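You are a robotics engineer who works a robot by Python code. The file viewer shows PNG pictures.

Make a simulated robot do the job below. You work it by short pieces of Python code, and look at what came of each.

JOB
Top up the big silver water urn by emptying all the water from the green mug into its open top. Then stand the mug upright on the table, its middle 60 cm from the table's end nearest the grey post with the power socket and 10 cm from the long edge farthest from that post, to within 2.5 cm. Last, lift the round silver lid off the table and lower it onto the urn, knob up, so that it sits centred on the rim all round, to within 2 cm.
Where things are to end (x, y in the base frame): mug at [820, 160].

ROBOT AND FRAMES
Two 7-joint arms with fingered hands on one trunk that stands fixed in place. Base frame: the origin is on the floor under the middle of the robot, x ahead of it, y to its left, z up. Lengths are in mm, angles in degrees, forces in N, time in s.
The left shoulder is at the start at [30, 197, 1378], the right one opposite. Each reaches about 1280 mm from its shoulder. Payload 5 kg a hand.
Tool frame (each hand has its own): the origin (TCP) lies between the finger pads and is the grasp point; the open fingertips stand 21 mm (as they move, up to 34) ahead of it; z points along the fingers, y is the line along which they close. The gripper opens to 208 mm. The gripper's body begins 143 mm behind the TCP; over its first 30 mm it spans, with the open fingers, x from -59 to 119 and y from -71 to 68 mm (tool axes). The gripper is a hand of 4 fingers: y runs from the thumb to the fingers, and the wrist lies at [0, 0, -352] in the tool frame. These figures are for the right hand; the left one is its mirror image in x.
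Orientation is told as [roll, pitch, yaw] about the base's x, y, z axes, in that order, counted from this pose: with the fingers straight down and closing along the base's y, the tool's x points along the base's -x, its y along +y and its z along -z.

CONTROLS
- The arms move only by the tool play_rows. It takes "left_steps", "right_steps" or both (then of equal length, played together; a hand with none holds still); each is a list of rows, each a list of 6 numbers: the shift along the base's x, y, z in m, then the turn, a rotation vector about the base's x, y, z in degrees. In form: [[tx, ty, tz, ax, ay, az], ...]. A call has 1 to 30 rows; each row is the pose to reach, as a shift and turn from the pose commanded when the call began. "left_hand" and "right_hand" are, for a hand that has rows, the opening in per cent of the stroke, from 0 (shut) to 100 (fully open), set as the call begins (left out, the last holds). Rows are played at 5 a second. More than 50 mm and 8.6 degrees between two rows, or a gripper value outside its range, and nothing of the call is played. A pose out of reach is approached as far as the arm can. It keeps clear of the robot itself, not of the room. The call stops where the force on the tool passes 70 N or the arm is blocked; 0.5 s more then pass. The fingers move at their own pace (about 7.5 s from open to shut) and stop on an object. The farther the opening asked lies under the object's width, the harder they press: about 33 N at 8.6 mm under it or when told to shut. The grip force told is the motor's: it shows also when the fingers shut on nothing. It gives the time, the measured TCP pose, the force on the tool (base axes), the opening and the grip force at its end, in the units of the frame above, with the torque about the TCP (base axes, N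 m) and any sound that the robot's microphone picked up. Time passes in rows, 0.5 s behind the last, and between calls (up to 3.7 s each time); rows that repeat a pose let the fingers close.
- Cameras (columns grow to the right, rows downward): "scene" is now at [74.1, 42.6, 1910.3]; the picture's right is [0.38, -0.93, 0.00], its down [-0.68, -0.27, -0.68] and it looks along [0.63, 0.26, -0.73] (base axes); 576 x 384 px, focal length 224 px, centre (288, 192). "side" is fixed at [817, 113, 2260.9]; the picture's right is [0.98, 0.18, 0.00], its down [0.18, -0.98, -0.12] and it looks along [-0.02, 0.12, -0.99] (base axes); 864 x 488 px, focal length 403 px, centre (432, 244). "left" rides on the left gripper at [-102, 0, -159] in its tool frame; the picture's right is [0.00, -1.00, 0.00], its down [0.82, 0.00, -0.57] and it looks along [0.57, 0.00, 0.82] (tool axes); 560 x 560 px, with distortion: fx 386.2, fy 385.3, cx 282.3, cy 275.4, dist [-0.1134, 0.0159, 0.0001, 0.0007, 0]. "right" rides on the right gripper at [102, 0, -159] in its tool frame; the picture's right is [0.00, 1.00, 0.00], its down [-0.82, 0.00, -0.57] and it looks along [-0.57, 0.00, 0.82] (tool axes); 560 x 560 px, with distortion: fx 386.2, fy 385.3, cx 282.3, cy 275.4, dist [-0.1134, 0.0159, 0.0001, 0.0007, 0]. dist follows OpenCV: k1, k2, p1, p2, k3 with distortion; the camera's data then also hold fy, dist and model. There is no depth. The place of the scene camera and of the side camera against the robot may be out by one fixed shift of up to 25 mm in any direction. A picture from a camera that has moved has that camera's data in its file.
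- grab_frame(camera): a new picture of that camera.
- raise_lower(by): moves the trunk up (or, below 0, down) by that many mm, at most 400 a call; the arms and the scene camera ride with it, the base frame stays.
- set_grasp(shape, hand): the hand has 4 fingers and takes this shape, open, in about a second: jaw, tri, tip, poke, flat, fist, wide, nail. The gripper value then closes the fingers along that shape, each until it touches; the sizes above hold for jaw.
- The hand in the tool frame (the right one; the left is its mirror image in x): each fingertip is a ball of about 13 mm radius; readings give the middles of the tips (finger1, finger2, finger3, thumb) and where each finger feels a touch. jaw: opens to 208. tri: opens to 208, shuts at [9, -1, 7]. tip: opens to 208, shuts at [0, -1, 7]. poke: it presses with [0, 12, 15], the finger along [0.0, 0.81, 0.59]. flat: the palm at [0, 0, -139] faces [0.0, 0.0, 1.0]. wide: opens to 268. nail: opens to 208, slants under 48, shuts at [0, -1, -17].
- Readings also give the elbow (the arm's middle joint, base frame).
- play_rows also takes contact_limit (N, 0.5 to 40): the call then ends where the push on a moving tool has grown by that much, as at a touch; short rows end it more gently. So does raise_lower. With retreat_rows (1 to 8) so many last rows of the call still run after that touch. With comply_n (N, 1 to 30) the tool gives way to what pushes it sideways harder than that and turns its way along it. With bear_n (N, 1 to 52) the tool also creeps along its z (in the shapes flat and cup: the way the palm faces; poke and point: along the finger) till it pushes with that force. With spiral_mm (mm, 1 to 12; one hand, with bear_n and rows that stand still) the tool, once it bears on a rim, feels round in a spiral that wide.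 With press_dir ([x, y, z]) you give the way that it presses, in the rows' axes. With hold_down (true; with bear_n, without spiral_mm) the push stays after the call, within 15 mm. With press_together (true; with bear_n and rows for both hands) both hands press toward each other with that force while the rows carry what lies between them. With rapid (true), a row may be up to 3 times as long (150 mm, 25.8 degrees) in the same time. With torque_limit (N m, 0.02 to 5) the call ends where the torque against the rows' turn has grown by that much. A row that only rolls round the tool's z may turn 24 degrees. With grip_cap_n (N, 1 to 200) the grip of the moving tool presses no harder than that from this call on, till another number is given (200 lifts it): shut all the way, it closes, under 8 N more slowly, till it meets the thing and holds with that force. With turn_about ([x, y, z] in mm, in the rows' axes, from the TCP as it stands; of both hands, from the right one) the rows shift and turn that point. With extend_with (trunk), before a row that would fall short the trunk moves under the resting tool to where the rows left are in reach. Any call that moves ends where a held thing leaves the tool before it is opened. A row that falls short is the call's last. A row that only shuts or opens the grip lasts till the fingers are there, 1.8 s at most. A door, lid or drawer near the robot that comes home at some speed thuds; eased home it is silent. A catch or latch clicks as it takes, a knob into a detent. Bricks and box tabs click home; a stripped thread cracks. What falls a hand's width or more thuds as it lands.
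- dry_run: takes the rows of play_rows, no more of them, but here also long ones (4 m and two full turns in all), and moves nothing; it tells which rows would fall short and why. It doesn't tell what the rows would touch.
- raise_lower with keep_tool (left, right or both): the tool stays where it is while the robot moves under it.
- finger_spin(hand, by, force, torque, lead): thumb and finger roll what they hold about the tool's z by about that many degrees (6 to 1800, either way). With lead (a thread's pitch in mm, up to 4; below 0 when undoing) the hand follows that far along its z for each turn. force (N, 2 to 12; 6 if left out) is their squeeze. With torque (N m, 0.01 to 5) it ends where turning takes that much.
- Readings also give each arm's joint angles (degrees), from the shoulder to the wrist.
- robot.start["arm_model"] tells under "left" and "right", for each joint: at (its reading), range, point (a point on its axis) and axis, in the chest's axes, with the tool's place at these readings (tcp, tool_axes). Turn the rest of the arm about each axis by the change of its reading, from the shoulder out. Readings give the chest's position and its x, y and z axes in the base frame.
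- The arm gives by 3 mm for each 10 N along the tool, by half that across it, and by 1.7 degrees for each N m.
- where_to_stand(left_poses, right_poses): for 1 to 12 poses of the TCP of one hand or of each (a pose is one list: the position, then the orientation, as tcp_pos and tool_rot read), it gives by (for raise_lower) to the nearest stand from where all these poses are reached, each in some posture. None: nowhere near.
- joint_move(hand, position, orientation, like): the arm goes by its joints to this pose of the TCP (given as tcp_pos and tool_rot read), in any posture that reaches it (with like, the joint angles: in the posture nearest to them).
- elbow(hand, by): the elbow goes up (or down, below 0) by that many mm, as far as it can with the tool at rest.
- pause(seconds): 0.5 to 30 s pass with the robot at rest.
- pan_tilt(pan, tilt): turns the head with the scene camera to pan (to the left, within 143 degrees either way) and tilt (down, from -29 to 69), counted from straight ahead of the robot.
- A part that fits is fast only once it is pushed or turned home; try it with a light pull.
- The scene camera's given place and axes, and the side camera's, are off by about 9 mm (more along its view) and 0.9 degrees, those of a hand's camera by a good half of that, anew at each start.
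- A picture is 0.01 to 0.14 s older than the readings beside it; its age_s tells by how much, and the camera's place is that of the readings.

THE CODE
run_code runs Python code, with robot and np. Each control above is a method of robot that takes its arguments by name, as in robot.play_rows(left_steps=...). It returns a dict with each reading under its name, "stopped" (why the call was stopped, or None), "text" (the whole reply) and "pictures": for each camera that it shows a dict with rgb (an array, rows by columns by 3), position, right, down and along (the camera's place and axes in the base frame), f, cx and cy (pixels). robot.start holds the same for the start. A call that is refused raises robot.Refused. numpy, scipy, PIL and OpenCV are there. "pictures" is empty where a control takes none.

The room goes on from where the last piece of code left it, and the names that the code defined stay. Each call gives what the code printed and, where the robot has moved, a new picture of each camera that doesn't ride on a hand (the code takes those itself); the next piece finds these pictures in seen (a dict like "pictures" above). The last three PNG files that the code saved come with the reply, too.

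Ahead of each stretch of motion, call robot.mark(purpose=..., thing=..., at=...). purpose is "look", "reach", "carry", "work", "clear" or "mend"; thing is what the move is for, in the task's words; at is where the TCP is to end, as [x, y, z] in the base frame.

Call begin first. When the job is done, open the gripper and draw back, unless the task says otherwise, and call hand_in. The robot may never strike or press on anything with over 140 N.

Request:
begin()

```text
The code runs in /workdir/runs/start0.
clock: 0.0
left_tcp_pos: [516.9, 520.1, 1470.8]
left_tool_rot: [-0.2, 0.1, 0.0]
left_force: [-0.4, -0.1, -0.4]
left_moment: [-0.01, 0.04, 0.0]
left_opening: 207.8
left_finger_force: 0.0
left_shape: jaw
left_fingertips: [[-36.6, 116.7, 7.6], [-0.4, 117.6, 7.6], [36.9, 117.3, 7.3], [-0.1, -120.0, 6.0]]
left_joint angles: [13.4, 2.5, -3.7, 85.9, -19.0, 85.6, 73.3]
left_elbow: [90.8, 374.9, 1817.1]
right_tcp_pos: [651.5, -34.2, 1449.1]
right_tool_rot: [-0.2, 0.0, 0.0]
right_force: [0.7, -0.1, 0.4]
right_moment: [-0.01, 0.02, 0.01]
right_opening: 207.9
right_finger_force: 0.1
right_shape: jaw
right_fingertips: [[37.7, 115.8, 8.9], [0.5, 116.0, 8.8], [-36.8, 115.6, 9.7], [0.5, -119.0, 6.0]]
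right_joint angles: [-21.1, 25.7, 6.7, 78.5, -20.7, 85.8, -59.3]
right_elbow: [257.4, -251.3, 1797.9]
trunk travel left (down, up): [-230.0, 260.0]
chest position: [4.4, 1.0, 1376.8]
chest axes: [[1.0, 0.0, -0.0032], [0.0, 1.0, -0.0015], [0.0032, 0.0015, 1.0]]
head pan, tilt: [22.1, 46.6]
at 0 s; pictures: scene, side
```

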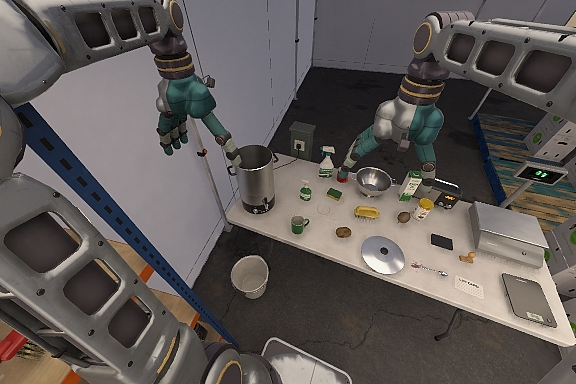

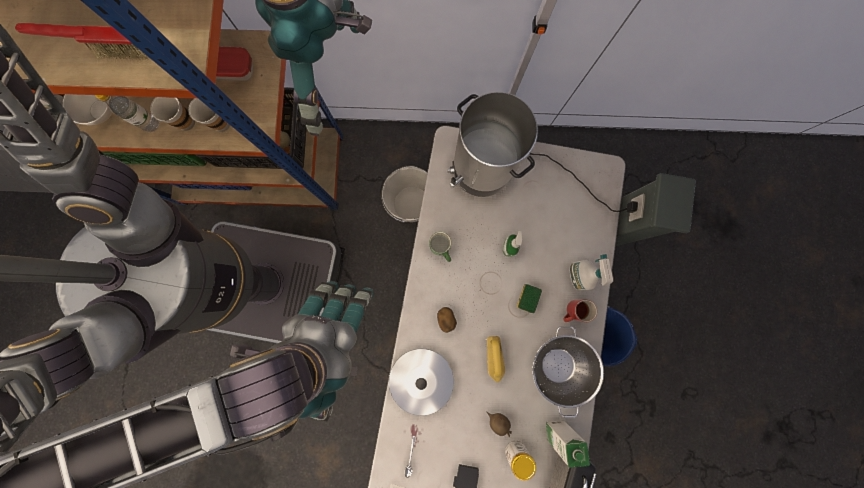

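```python
from PIL import Image
import json
s=robot.start
print(s.keys())
for k,p in s['pictures'].items():
    print(k,{a:b for a,b in p.items() if a!='rgb'})
print(s['arm_model'])
def crop(p,box,sc,name):
    im=Image.fromarray(p['rgb']).crop(box)
    im=im.resize((im.width*sc,im.height*sc),Image.BICUBIC); im.save(name)
P=s['pictures']
crop(P['side'],(370,70,650,300),4,'a.png')
crop(P['scene'],(200,110,440,300),5,'b.png')
crop(P['side'],(360,220,560,450),5,'c.png')
```

```text
dict_keys(['stopped', 'text', 'clock', 'left_tcp_pos', 'left_tool_rot', 'left_force', 'left_moment', 'left_opening', 'left_finger_force', 'left_shape', 'left_fingertips', 'left_joint angles', 'left_elbow', 'right_tcp_pos', 'right_tool_rot', 'right_force', 'right_moment', 'right_opening', 'right_finger_force', 'right_shape', 'right_fingertips', 'right_joint angles', 'right_elbow', 'trunk travel left (down, up)', 'chest position', 'chest axes', 'head pan, tilt', 'pictures', 'arm_model'])
scene {'position': array([  74.1,   42.6, 1910.3]), 'right': array([ 3.756e-01, -9.268e-01,  2.000e-04]), 'down': array([-0.6754, -0.2738, -0.6847]), 'along': array([ 0.6347,  0.257 , -0.7288]), 'f': 223.5, 'cx': 288.0, 'cy': 192.0, 'age_s': 0.051}
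right {'position': array([ 549.2,  -35.2, 1610.6]), 'right': array([ 0.0043,  1.    , -0.0014]), 'down': array([ 0.8212, -0.0028,  0.5707]), 'along': array([ 0.5707, -0.0036, -0.8212]), 'f': 386.2, 'cx': 282.3, 'cy': 275.4, 'fy': 385.3, 'dist': array([-1.134e-01,  1.590e-02,  1.000e-04,  7.000e-04,  0.000e+00]), 'model': 'radial', 'age_s': 0.026}
left {'position': array([ 620.5,  520.3, 1630.4]), 'right': array([ 0.006, -1.   ,  0.002]), 'down': array([-0.8201, -0.0038,  0.5722]), 'along': array([-0.5722, -0.005 , -0.8201]), 'f': 386.2, 'cx': 282.3, 'cy': 275.4, 'fy': 385.3, 'dist': array([-1.134e-01,  1.590e-02,  1.000e-04,  7.000e-04,  0.000e+00]), 'model': 'radial', 'age_s': 0.039}
side {'position': array([ 817. ,  113. , 2260.9]), 'right': array([0.9843, 0.1766, 0.    ]), 'down': array([ 0.1752, -0.9767, -0.1239]), 'along': array([-0.0219,  0.122 , -0.9923]), 'f': 403.3, 'cx': 432.0, 'cy': 244.0, 'age_s': 0.072}
{'left': {'at': [13.41, 2.45, -3.73, 85.93, -19.01, 85.61, 73.31], 'range': [[-129.0, 129.0], [-84.0, 118.0], [-147.0, 147.0], [2.0, 147.0], [-164.0, 164.0], [-115.0, 115.0], [-172.0, 172.0]], 'point': [[26.1, 134.0, -165.2], [25.6, 194.8, 2.1], [31.2, 245.1, 136.4], [85.2, 373.8, 443.8], [219.0, 428.6, 474.5], [505.9, 514.6, 453.1], [506.3, 514.7, 383.1]], 'axis': [[-0.003, 0.3415, 0.9399], [-0.2309, 0.9142, -0.3329], [-0.0386, -0.3505, -0.9358], [-0.2937, 0.8991, -0.3247], [-0.9555, -0.2864, 0.071], [-0.2872, 0.9579, 0.0003], [-0.0053, -0.0019, 1.0]], 'slides': [False, False, False, False, False, False, False], 'tcp': [507.8, 515.2, 101.0], 'tool_axes': [[-1.0, 0.0001, -0.0053], [0.0001, 1.0, 0.0019], [0.0053, 0.0019, -1.0]]}, 'right': {'at': [-21.11, 25.66, 6.69, 78.5, -20.73, 85.76, -59.3], 'range': [[-129.0, 129.0], [-84.0, 118.0], [-147.0, 147.0], [2.0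, 147.0], [-164.0, 164.0], [-115.0, 115.0], [-172.0, 172.0]], 'point': [[26.1, -137.6, -165.6], [25.6, -198.9, 1.5], [83.2, -222.4, 130.9], [251.7, -253.5, 421.8], [383.1, -193.2, 452.4], [640.8, -40.4, 431.9], [641.2, -40.3, 361.9]], 'axis': [[0.003, 0.3443, -0.9389], [-0.3612, 0.8758, 0.32], [0.4011, -0.1639, 0.9013], [-0.4568, 0.817, 0.3519], [0.858, 0.5091, -0.0681], [-0.5103, 0.86, -0.0013], [0.0057, 0.0019, -1.0]], 'slides': [False, False, False, False, False, False, False], 'tcp': [642.8, -39.7, 79.8], 'tool_axes': [[-1.0, 0.0003, -0.0057], [0.0003, 1.0, 0.0019], [0.0057, 0.0019, -1.0]]}}
at 0 s; pictures: a.png, b.png, c.png
```

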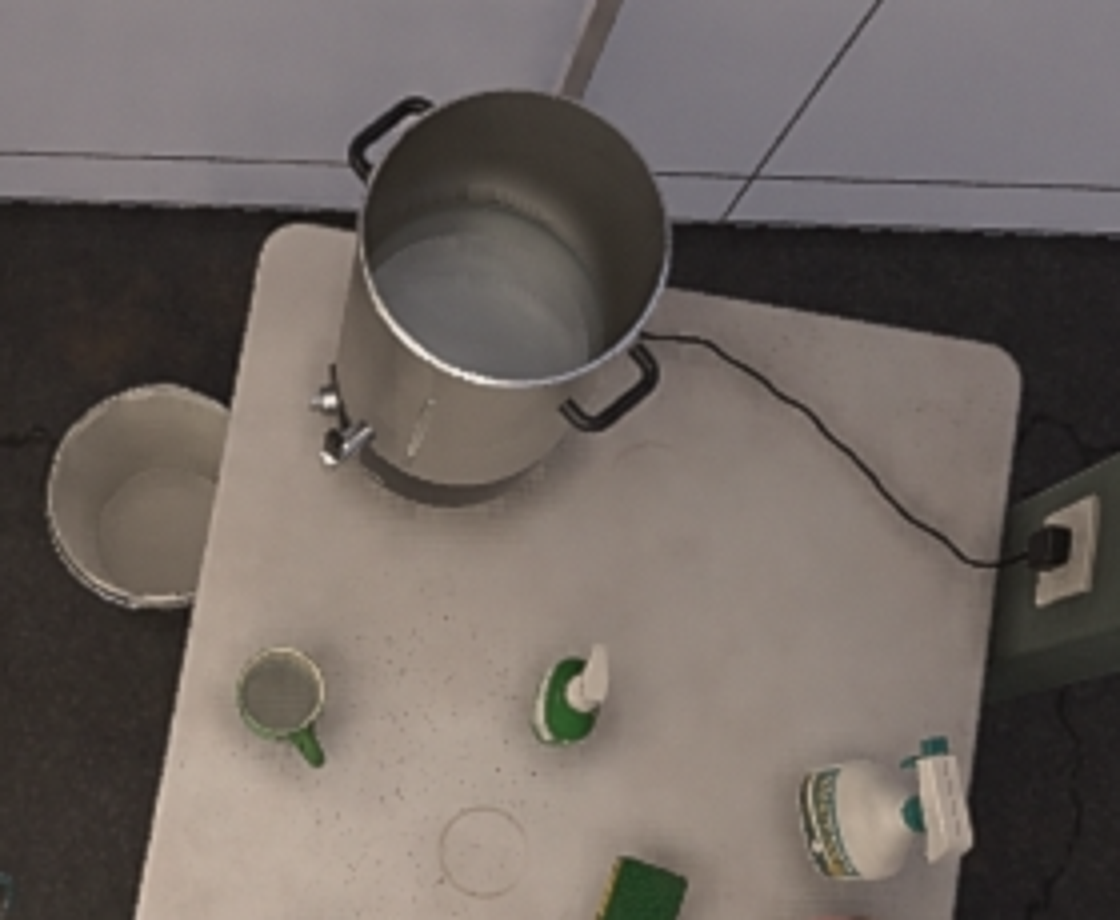

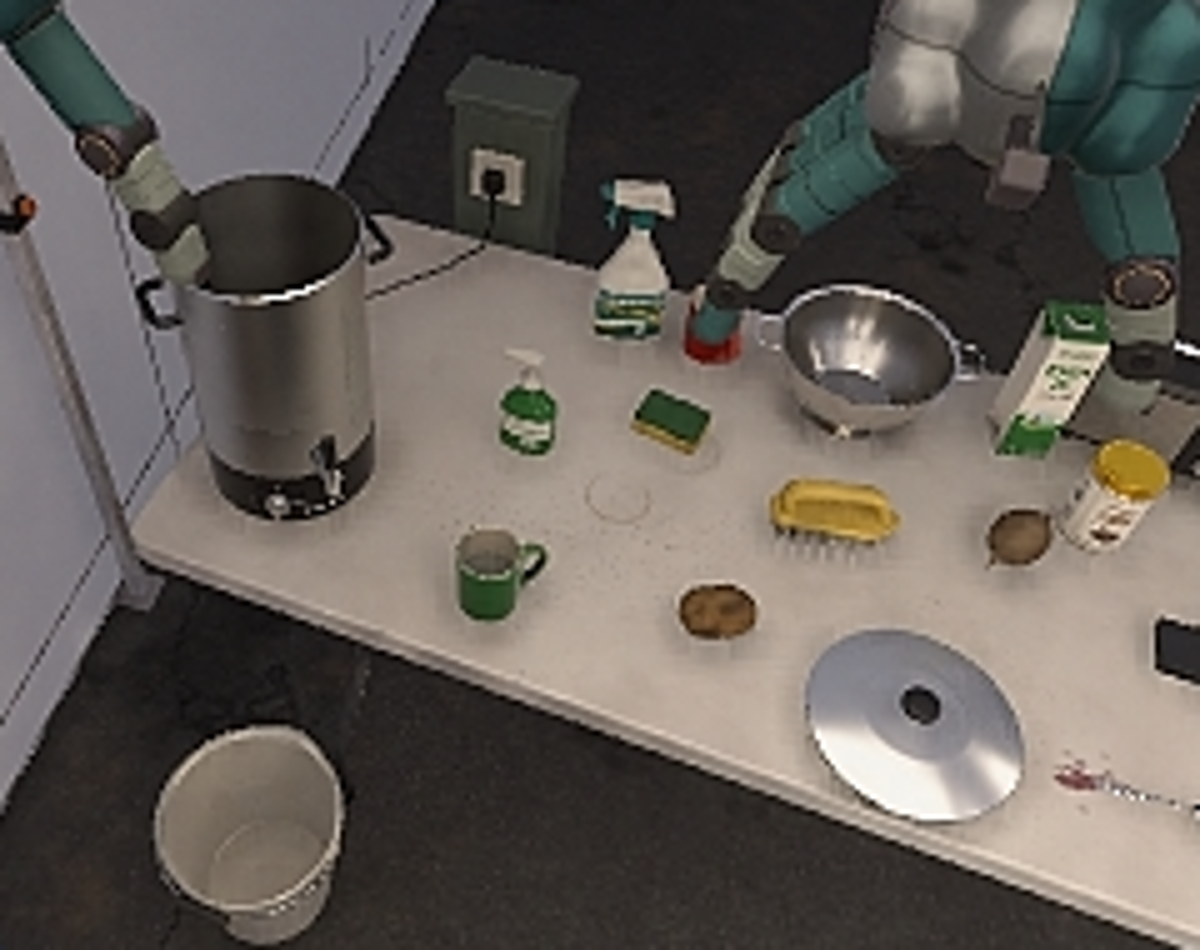

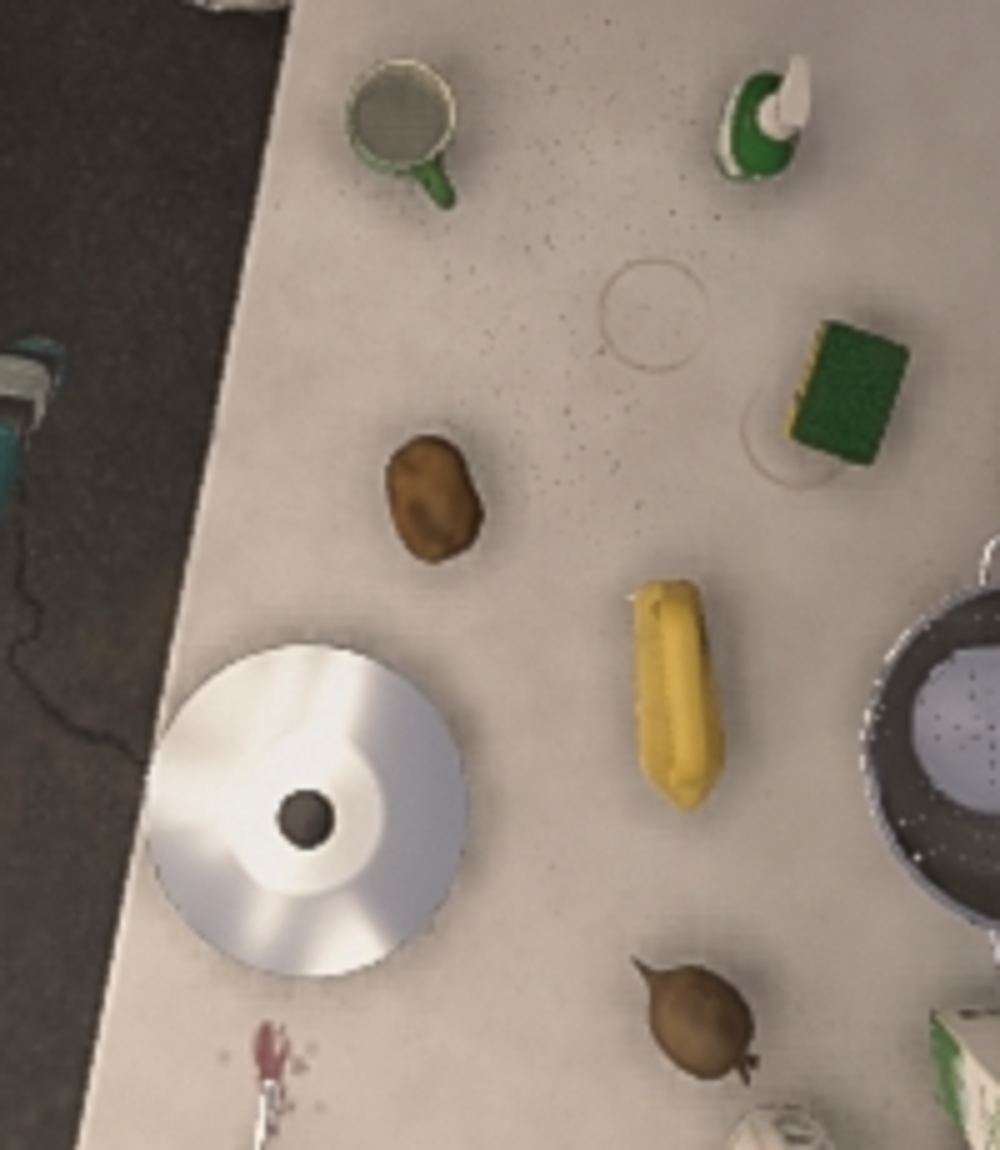

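```python
import cv2
from scipy.spatial.transform import Rotation as Rot
from scipy.optimize import least_squares
def ray(p,u,v):
    if 'dist' in p:
        K=np.array([[p['f'],0,p['cx']],[0,p['fy'],p['cy']],[0,0,1]])
        x,y=cv2.undistortPointsIter(np.array([[[u,v]]],float),K,np.array(p['dist']),None,None,(3,100,1e-9))[0,0]
    else: x,y=(u-p['cx'])/p['f'],(v-p['cy'])/p['f']
    d=x*p['right']+y*p['down']+p['along']; return np.array(p['position']),d/np.linalg.norm(d)
def proj(p,X):
    d=np.atleast_2d(X)-p['position']; z=d@p['along']; x=d@p['right']/z; y=d@p['down']/z
    if 'dist' in p:
        k1,k2,p1,p2,k3=p['dist']; r=x*x+y*y; g=1+k1*r+k2*r*r
        x,y=x*g+2*p1*x*y+p2*(r+2*x*x),y*g+p1*(r+2*y*y)+2*p2*x*y
    return np.stack([x*p['f']+p['cx'],y*p.get('fy',p['f'])+p['cy']],-1)
def onz(p,u,v,z):
    o,d=ray(p,u,v); return o+d*(z-o[2])/d[2]
def tri(*obs):
    A=np.zeros((3,3));b=np.zeros(3);R=[ray(*o) for o in obs]
    for o,d in R:
        M=np.eye(3)-np.outer(d,d);A+=M;b+=M@o
    X=np.linalg.solve(A,b)
    return X.round(1),[round(float(np.linalg.norm(np.cross(X-o,d))),1) for o,d in R]
a=lambda u,v:(P['side'],370+u/4,70+v/4)
b=lambda u,v:(P['scene'],200+u/5,110+v/5)
c=lambda u,v:(P['side'],360+u/5,220+v/5)
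print('mug rim',tri(c(402,112),b(489,553)))
print('knob',tri(c(306,819),b(921,704)))
print('lid',tri(c(306,810),b(915,727)))
print('ring',tri(c(655,315),b(618,497)))
print('urn rim',tri(a(516,237),b(268,238)))
print('potato',tri(c(433,497),b(718,609)))
print('corner',tri(a(265,225),b(125,537)))
print('plug',tri(a(1050,545),b(493,182)))
Image.fromarray(P['left']['rgb']).resize((1120,1120),Image.BICUBIC).save('a.png')
Image.fromarray(P['right']['rgb']).resize((1120,1120),Image.BICUBIC).save('b.png')
crop(P['scene'],(0,0,576,384),2,'c.png')
```

```text
mug rim (array([815.2, 289.8, 838.5]), [9.0, 9.0])
knob (array([ 834.4, -210.8,  791.8]), [9.6, 9.6])
lid (array([ 833.7, -216.5,  745.4]), [11.5, 11.5])
ring (array([1027.2,  183.4,  748.5]), [10.0, 10.0])
urn rim (array([ 927.6,  608.1, 1130.6]), [11.1, 11.1])
potato (array([885.5,  23.2, 773.6]), [10.4, 10.4])
corner (array([720.5, 748.3, 756.4]), [7.9, 7.9])
plug (array([1450.2,  523. ,  885.8]), [12.0, 12.0])
at 0 s; pictures: a.png, b.png, c.png
```

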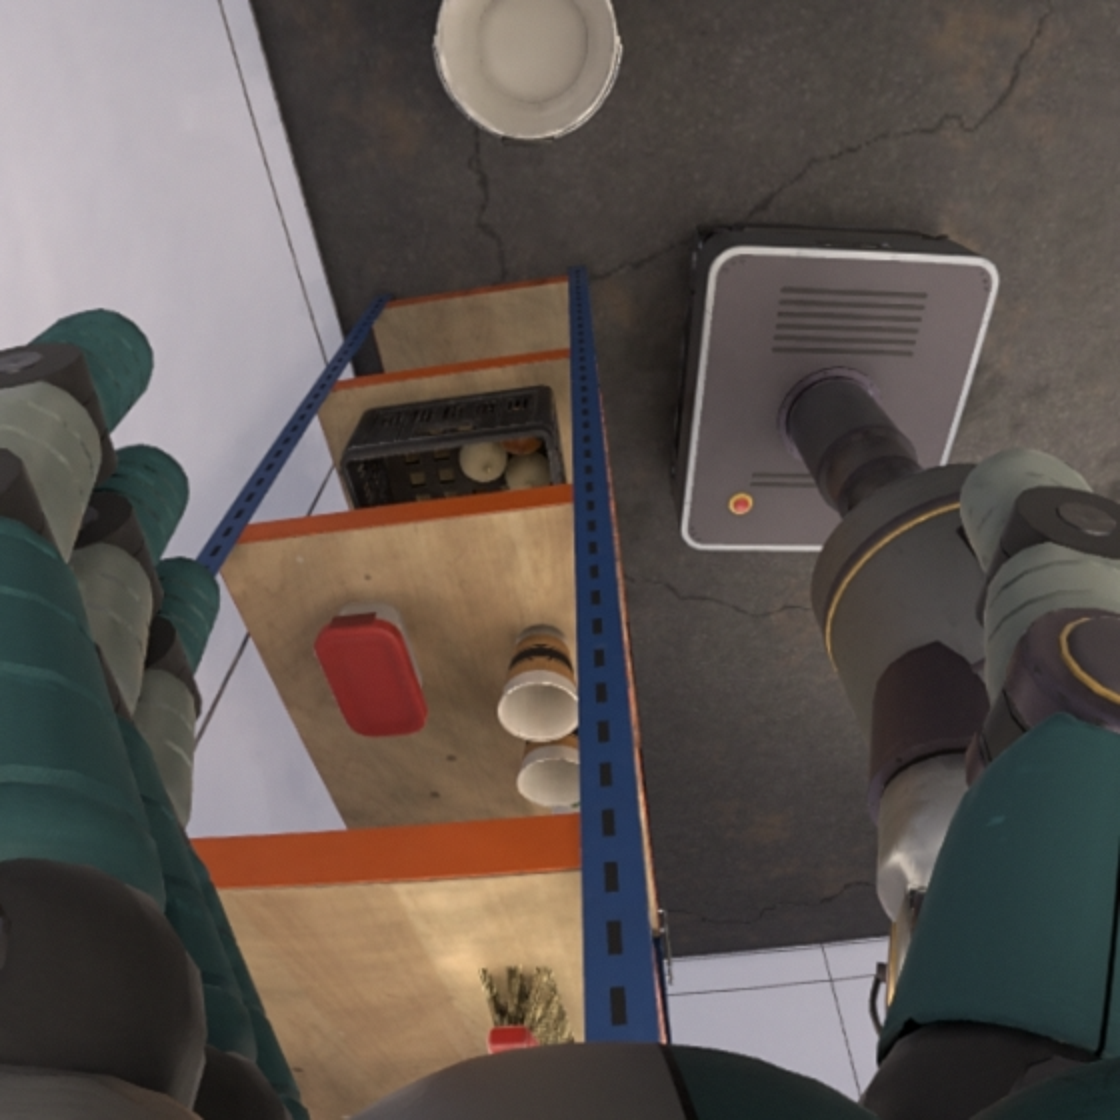

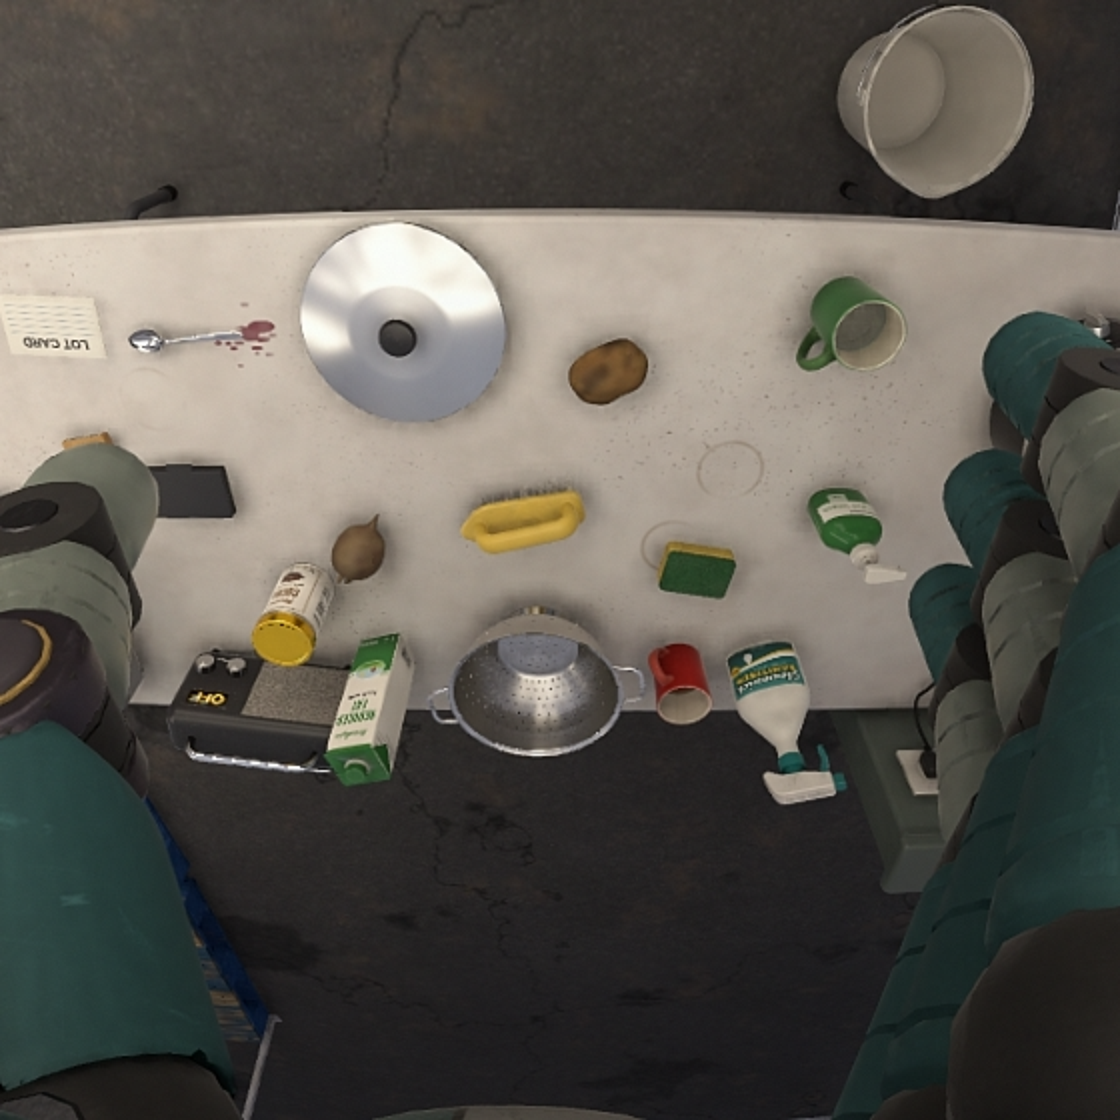

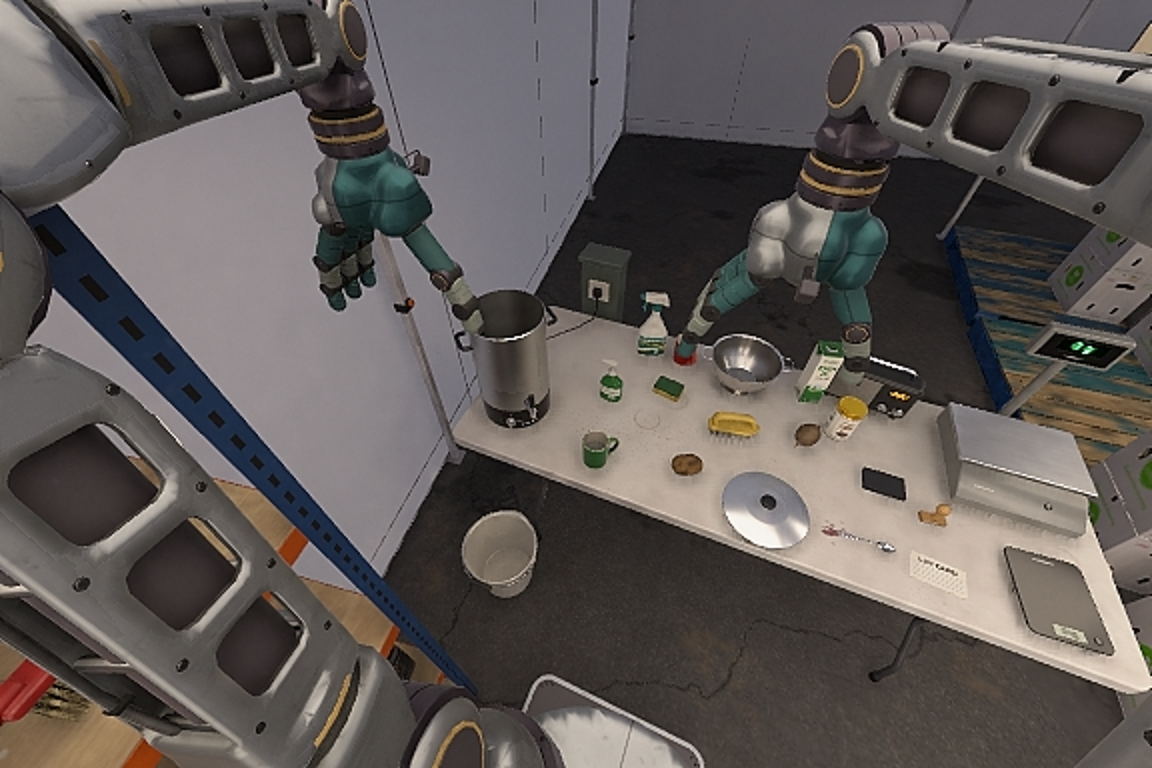

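```python
crop(P['right'],(380,120,480,200),10,'a.png')
crop(P['right'],(140,100,270,220),8,'b.png')
crop(P['side'],(240,60,400,440),3,'c.png')
def Rtool(rpy):
    return Rot.from_euler('xyz',rpy,degrees=True).as_matrix()@np.diag([-1,1,-1.])
def rpy(R): return Rot.from_matrix(R@np.diag([-1,1,-1.])).as_euler('xyz',degrees=True)
for h in ('left','right'):
    T=np.array(s[h+'_fingertips'])@Rtool(s[h+'_tool_rot']).T+s[h+'_tcp_pos']
    print(h,T.round(0)); 
    for k in ('side','scene',h): print(k,proj(P[k],T).round(1).tolist())
```

```text
left [[ 553.  637. 1463.]
 [ 517.  638. 1463.]
 [ 480.  637. 1463.]
 [ 517.  400. 1465.]]
side [[353.9, 29.2], [337.4, 26.1], [320.2, 23.2], [313.3, 130.3]]
scene [[182.2, 140.6], [174.8, 146.2], [166.9, 152.3], [235.1, 162.4]]
left [[38.1, 189.3], [58.6, 253.3], [79.0, 308.2], [509.0, 258.0]]
right [[ 614.   82. 1440.]
 [ 651.   82. 1440.]
 [ 688.   81. 1439.]
 [ 651. -153. 1444.]]
side [[330.3, 291.9], [348.4, 295.1], [366.5, 298.6], [323.5, 415.3]]
scene [[341.5, 175.0], [344.0, 167.7], [346.5, 161.1], [423.6, 186.4]]
right [[525.4, 182.9], [503.3, 248.9], [482.2, 302.5], [60.1, 253.8]]
at 0 s; pictures: a.png, b.png, c.png
```

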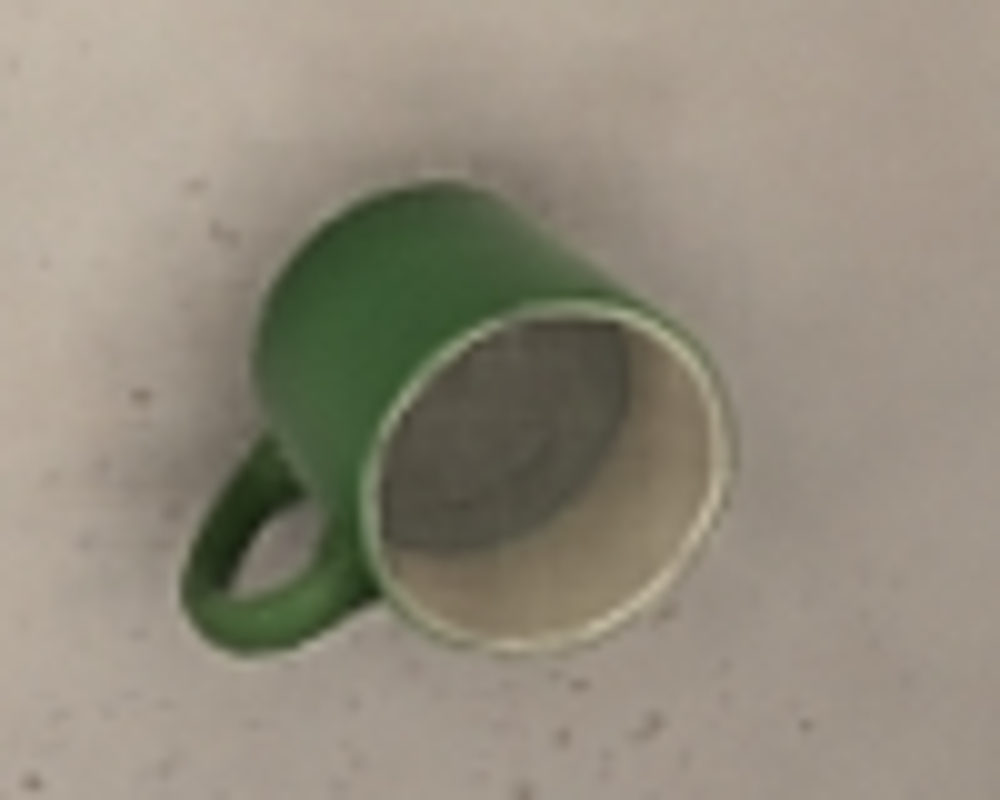

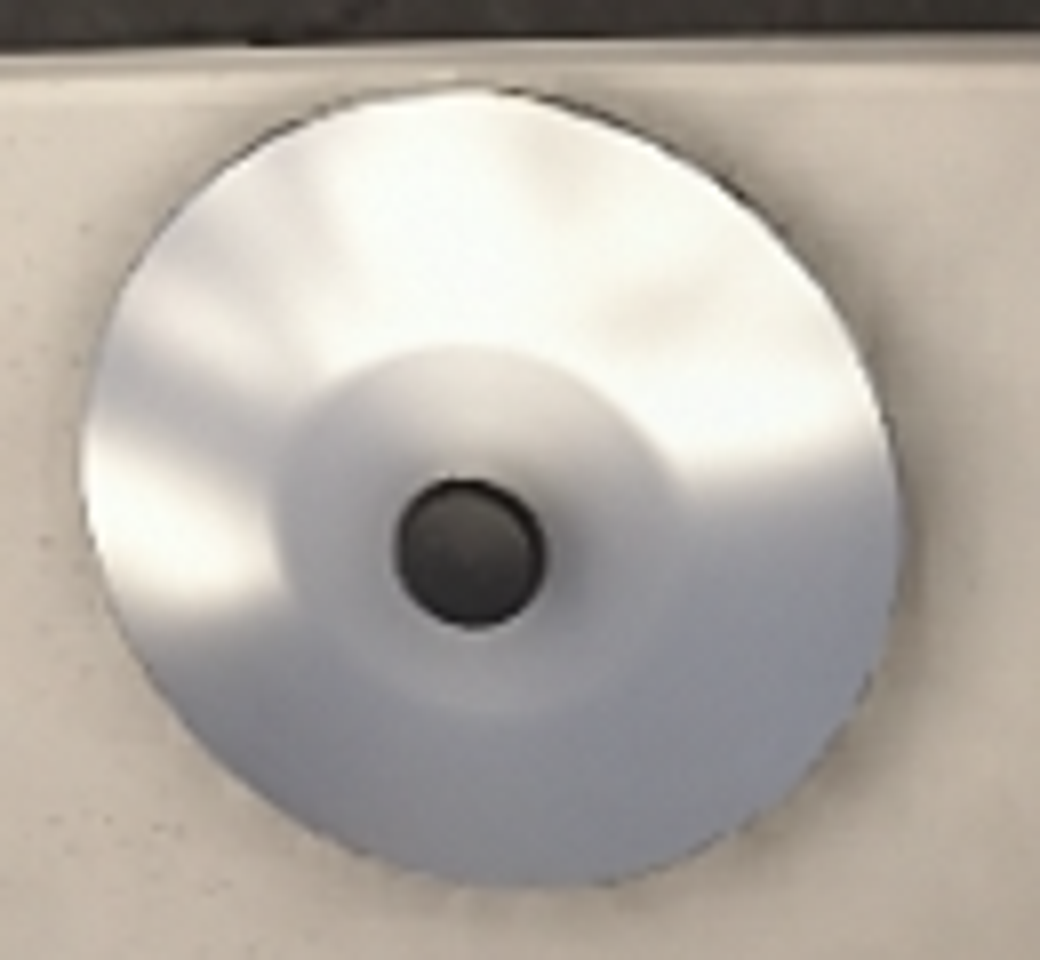

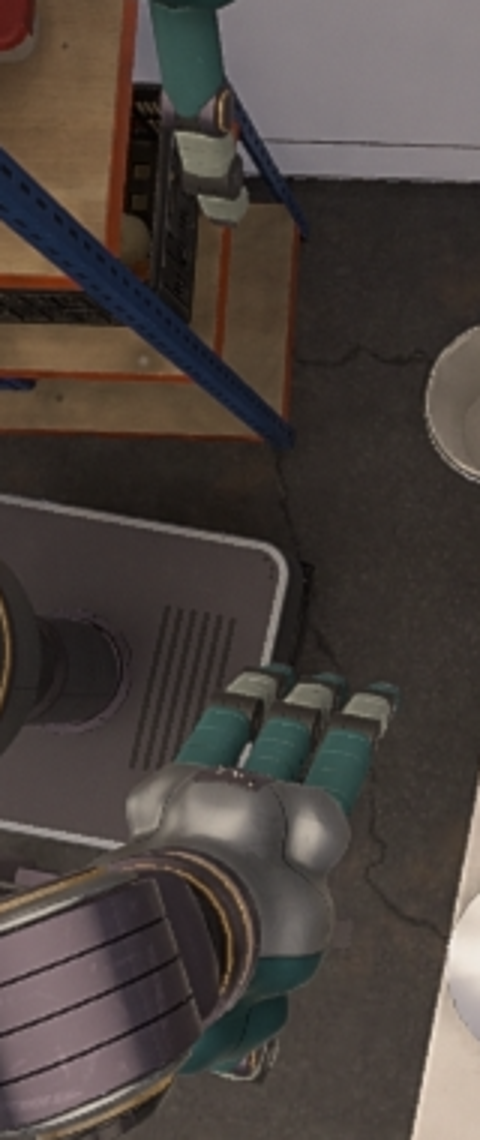

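```python
r2=lambda u,v:(P['right'],u/2,v/2)
l2=lambda u,v:(P['left'],u/2,v/2)
s2=lambda u,v:(P['scene'],u/2,v/2)
print('post foot',onz(P['side'],335,206,0),onz(*l2(578,268),0),onz(*s2(472,692),0))
def vert(p,u,v,xy):
    o,d=ray(p,u,v); t=np.dot(np.array(xy)-o[:2],d[:2])/np.dot(d[:2],d[:2]); return (o+t*d).round()
pf=onz(P['side'],335,206,0)
print(vert(P['side'],97,0,pf[:2]),vert(*l2(620,1040),pf[:2]),vert(*s2(60,250),pf[:2]))
print('wall',onz(P['side'],350,120,0),onz(P['side'],800,134,0),onz(*s2(380,560),0),onz(*s2(620,135),0))
print('pole foot',onz(*s2(457,458),0))
print('mug',tri(c(402,112),(P['right'],380+54.6,120+47.6)),tri(b(489,553),(P['right'],380+54.6,120+47.6)))
crop(P['side'],(400,280,640,488),5,'a.png')
crop(P['scene'],(300,150,520,320),5,'b.png')
crop(P['right'],(40,140,460,420),3,'c.png')
```

```text
post foot [182.62868201 508.52533856   0.        ] [200.24084243 486.99917765   0.        ] [204.4664192  494.42334928   0.        ]
[ 176.  497. 1639.] [ 184.  488. 1459.] [ 206.  502. 1740.]
wall [ 163.2855034  1028.52143703    0.        ] [2771.1513773  1409.23448781    0.        ] [ 464.54431321 1105.53608375    0.        ] [ 5.83684438e+03  1.79298298e+03 -2.27373675e-13]
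pole foot [1033.32111651 1082.36102466    0.        ]
mug (array([818.3, 297. , 810. ]), [7.0, 7.0]) (array([811.7, 278.8, 843. ]), [0.9, 0.9])
at 0 s; pictures: a.png, b.png, c.png
```

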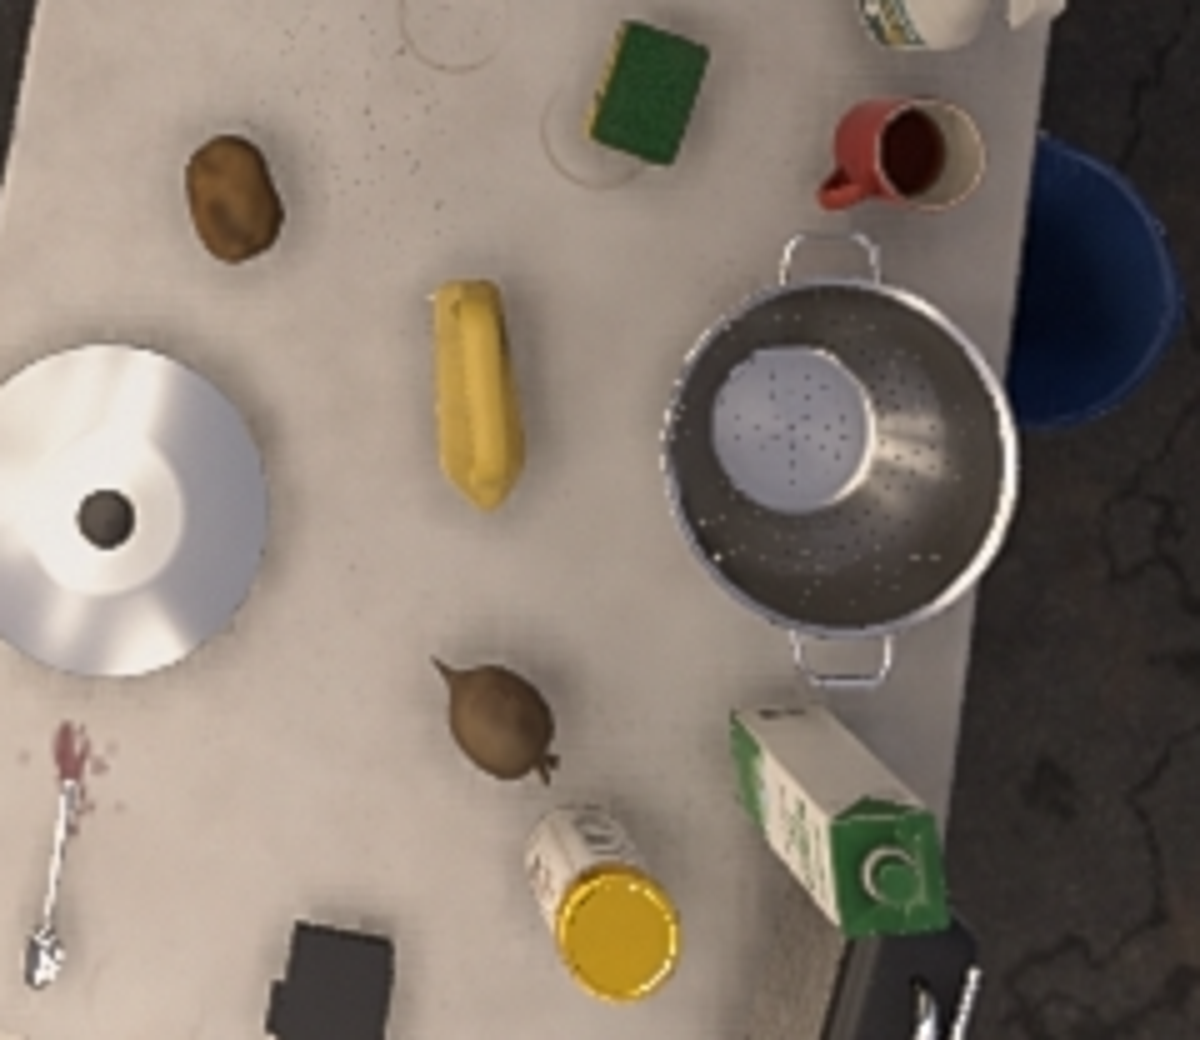

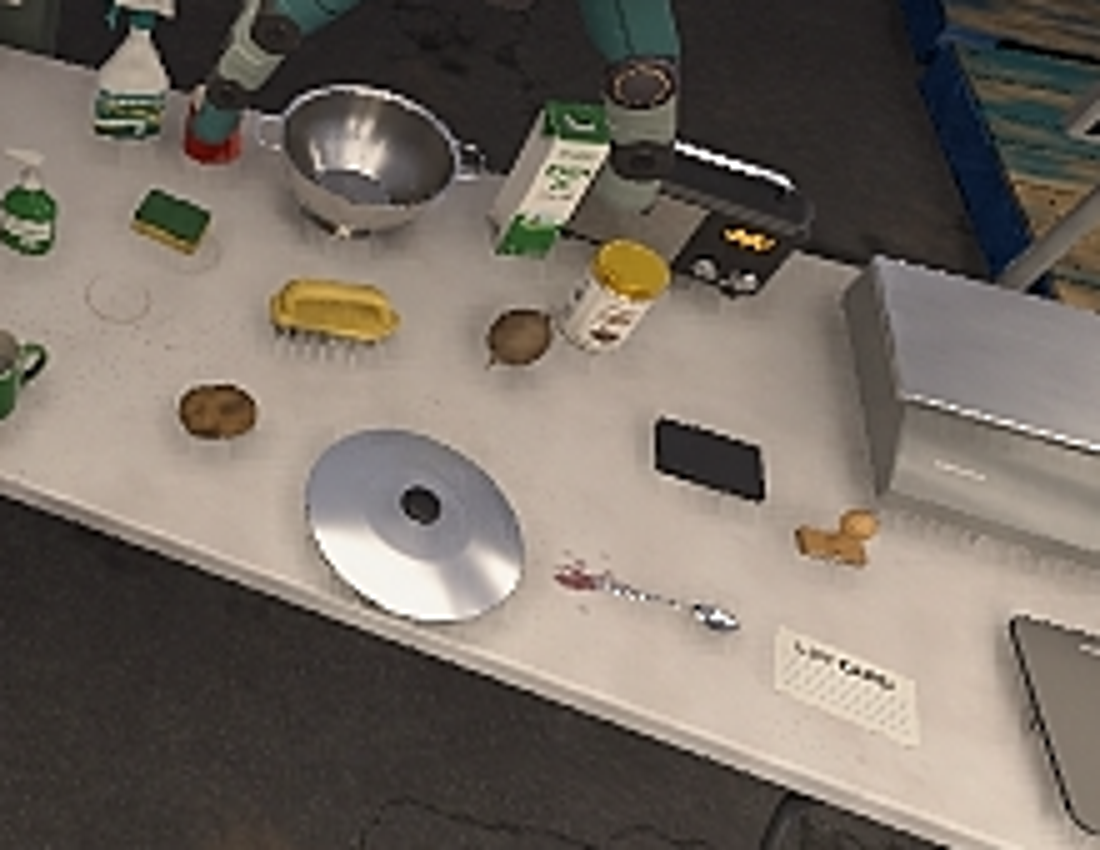

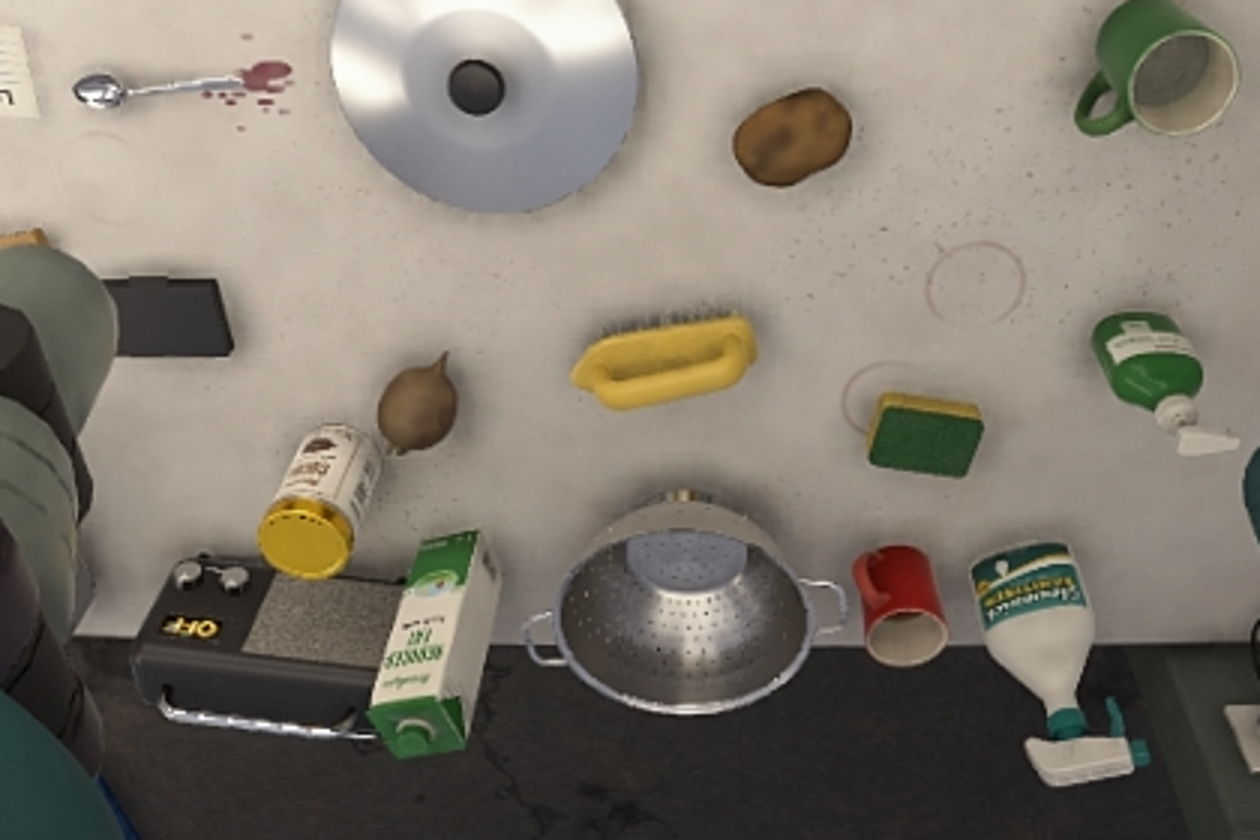

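```python
for k in P: P[k]['name']=k
A5=lambda u,v:(P['side'],400+u/5,280+v/5)
B5=lambda u,v:(P['scene'],300+u/5,150+v/5)
C3=lambda u,v:(P['right'],40+u/3,140+v/3)
S3=lambda u,v:(P['side'],240+u/3,60+v/3)
RM=lambda u,v:(P['right'],380+u/10,120+v/10)
RL=lambda u,v:(P['right'],140+u/8,100+v/8)
pts={'ring':[c(655,315),b(618,497),C3(976,283)],
'stain':[A5(69,748),B5(574,577),C3(267,74)],
'spoon':[A5(43,958),B5(716,616),C3(98,91)],
'potato':[c(433,497),b(718,610),C3(792,137)],
'knob':[c(306,819),b(921,704),RL(471,553)],
'jar':[A5(620,938),B5(634,266),C3(305,545)],
'sponge':[A5(652,92),B5(173,215),C3(925,442)],
'beet':[A5(501,721),B5(520,336),C3(417,407)],
'colander':[A5(840,457),B5(369,146),C3(685,622)],
'milk':[A5(899,882),B5(578,117),C3(414,738)],
'redmug':[A5(932,155),C3(906,638)],
'soap':[c(778,117),b(531,378),C3(1177,413)],
'bucketrim':[l2(528,45),s2(499,547),r2(947,100),a(162,495)],
}
known=[]
TL=np.array(s['left_fingertips'])@Rtool(s['left_tool_rot']).T+s['left_tcp_pos']
TR=np.array(s['right_fingertips'])@Rtool(s['right_tool_rot']).T+s['right_tcp_pos']
known=[(TL[3],S3(224,203)),(TL[3],b(183,258)),(TR[3],B5(630,185)),(TR[0],B5(212,122)),(TR[2],S3(378,703)),(TR[1],S3(325,694)),(TR[0],S3(271,684))]
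circ={'mug':([814,282,843,40],[RM(*q) for q in [(580,309),(680,350),(724,450),(690,560),(600,630),(520,647),(420,610),(370,510),(400,405),(480,335)]]+[c(*q) for q in [(402,62),(454,113),(402,167),(350,115)]]+[b(*q) for q in [(458,553),(489,529),(520,550),(490,577)]]),
'lid':([833,-216,760,122],[RL(*q) for q in [(460,88),(700,175),(850,350),(905,540),(800,780),(540,888),(250,790),(82,470),(170,215)]]+[c(*q) for q in [(306,644),(467,810),(306,977),(146,810)]]+[B5(*q) for q in [(385,429),(306,503),(440,621),(524,555)]]),
'urn':([927,605,1130,112],[a(*q) for q in [(512,90),(668,235),(520,383),(362,235),(405,338),(622,345),(622,127),(410,127)]]+[b(*q) for q in [(275,175),(364,228),(262,298),(330,280),(205,190),(340,192),(215,293)]])}
def corr(p,x):
    q=dict(p); M=np.stack([p['right'],p['down'],p['along']],1)
    q['position']=p['position']+M@x[:3]; M2=M@Rot.from_rotvec(x[3:],degrees=True).as_matrix()
    q['right'],q['down'],q['along']=M2.T; return q
cams=['side','scene','right','left']
sig={'side':[14,14,16,.6,.6,.6],'scene':[12,12,14,.6,.6,.6],'right':[3,3,4,.35,.35,.35],'left':[3,3,4,.35,.35,.35]}
flat=['ring','stain']
def BA(extra=None):
    names=list(pts); cn=list(circ)
    x0=np.concatenate([np.zeros(24)]+[tri(*pts[n])[0] for n in names]+[np.array(circ[n][0],float) for n in cn])
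    def un(x):
        C={k:x[6*i:6*i+6] for i,k in enumerate(cams)}
        X={n:x[24+3*i:27+3*i] for i,n in enumerate(names)}
        o=24+3*len(names); Q={n:x[o+4*i:o+4*i+4] for i,n in enumerate(cn)}
        return C,X,Q
    def f(x):
        C,X,Q=un(x); r=[C[k]/sig[k] for k in cams]; cache={}
        def cp(p):
            if id(p) not in cache: cache[id(p)]=corr(p,C[p['name']])
            return cache[id(p)]
        for n in names:
            for p,u,v in pts[n]: r.append((proj(cp(p),X[n])[0]-[u,v])/(1.5 if n=='bucketrim' else .5))
        for Y,(p,u,v) in known: r.append((proj(cp(p),Y)[0]-[u,v])/1.)
        for n in cn:
            q=Q[n]
            for p,u,v in circ[n][1]:
                Y=onz(cp(p),u,v,q[2]); sc=np.linalg.norm(Y-p['position'])/p['f']
                r.append([(np.linalg.norm(Y[:2]-q[:2])-q[3])/max(sc*.5,.8)])
        r.append([(X[n][2]-X[flat[0]][2])/1. for n in flat[1:]])
        if extra: r.append(extra(C,X,Q))
        return np.concatenate(r)
    R=least_squares(f,x0,loss='soft_l1'); sd=np.sqrt(np.diag(np.linalg.inv(R.jac.T@R.jac)))
    print('rms',np.sqrt(np.mean(R.fun**2)),np.abs(R.fun).max())
    for D,E in zip(un(R.x),un(sd)):
        for k in D: print(k,D[k].round(1),E[k].round(1))
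    return un(R.x)
np.set_printoptions(suppress=True,precision=2,linewidth=150)
C,X,Q=BA()
cc=lambda o:(corr(o[0],C[o[0]['name']]),o[1],o[2])
zt=X['ring'][2]
for o in [a(225,430),a(140,900),c(85,1100),a(330,226),a(700,290),a(960,338)]: print(onz(*cc(o),zt))
print('handle',onz(*cc(c(445,203)),815),onz(*cc(c(427,168)),825))
```

```text
rms 0.5098182114125194 2.070958684222448
side [ 5.4  1.5 -4.7 -0.4 -0.3  0. ] [5.  4.7 4.6 0.3 0.3 0.3]
scene [-0.5  1.7 -0.5  0.  -0.3 -0.3] [4.9 4.2 4.2 0.3 0.3 0.2]
right [ 1.5 -0.5  0.1 -0.2  0.3 -0.1] [3.  2.6 3.  0.2 0.3 0.2]
left [-0.2 -0.  -0.1  0.  -0.1 -0. ] [3.  2.9 3.9 0.3 0.3 0.3]
ring [1026.   180.9  745.7] [ 6.1  4.2 10.2]
stain [ 838.  -388.3  745.8] [ 5.2  6.6 10.2]
spoon [ 845.3 -527.1  752.6] [ 5.7  7.9 11.2]
potato [885.6  18.8 767.6] [ 5.   3.9 10.3]
knob [ 835.2 -214.5  793.7] [ 4.8  4.8 10. ]
jar [1212.6 -398.1  870.6] [7.7 6.7 9.3]
sponge [1174.8  148.5  772. ] [ 7.2  4.4 10.5]
beet [1134.5 -306.4  774.3] [ 7.4  6.2 10.7]
colander [1314.7  -71.1  860.5] [8.2 5.1 9.7]
milk [1346.6 -300.7  969.4] [8.2 6.  8.4]
redmug [1356.6  138.9  840.8] [ 8.7  4.8 10.1]
soap [1072.1  325.9  872.1] [5.7 4.1 8.8]
bucketrim [615.4 576.6 262.2] [ 6.   8.4 24.8]
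mug [814.4 286.  839.6  37.1] [4.  3.4 8.2 0.5]
lid [ 834.9 -214.7  763.3  116.1] [ 4.9  5.  10.2  1.3]
urn [ 925.9  611.4 1130.6  112.4] [3.9 4.3 5.8 1. ]
[715.56 537.61 745.69]
[717.87  79.7  745.69]
[ 714.25 -445.9   745.69]
[780.35 758.09 745.69]
[1146.97  757.03  745.69]
[1402.35  753.27  745.69]
handle [856.04 230.09 815.  ] [838.78 251.77 825.  ]
at 0 s; pictures: none, as the robot has not moved
```

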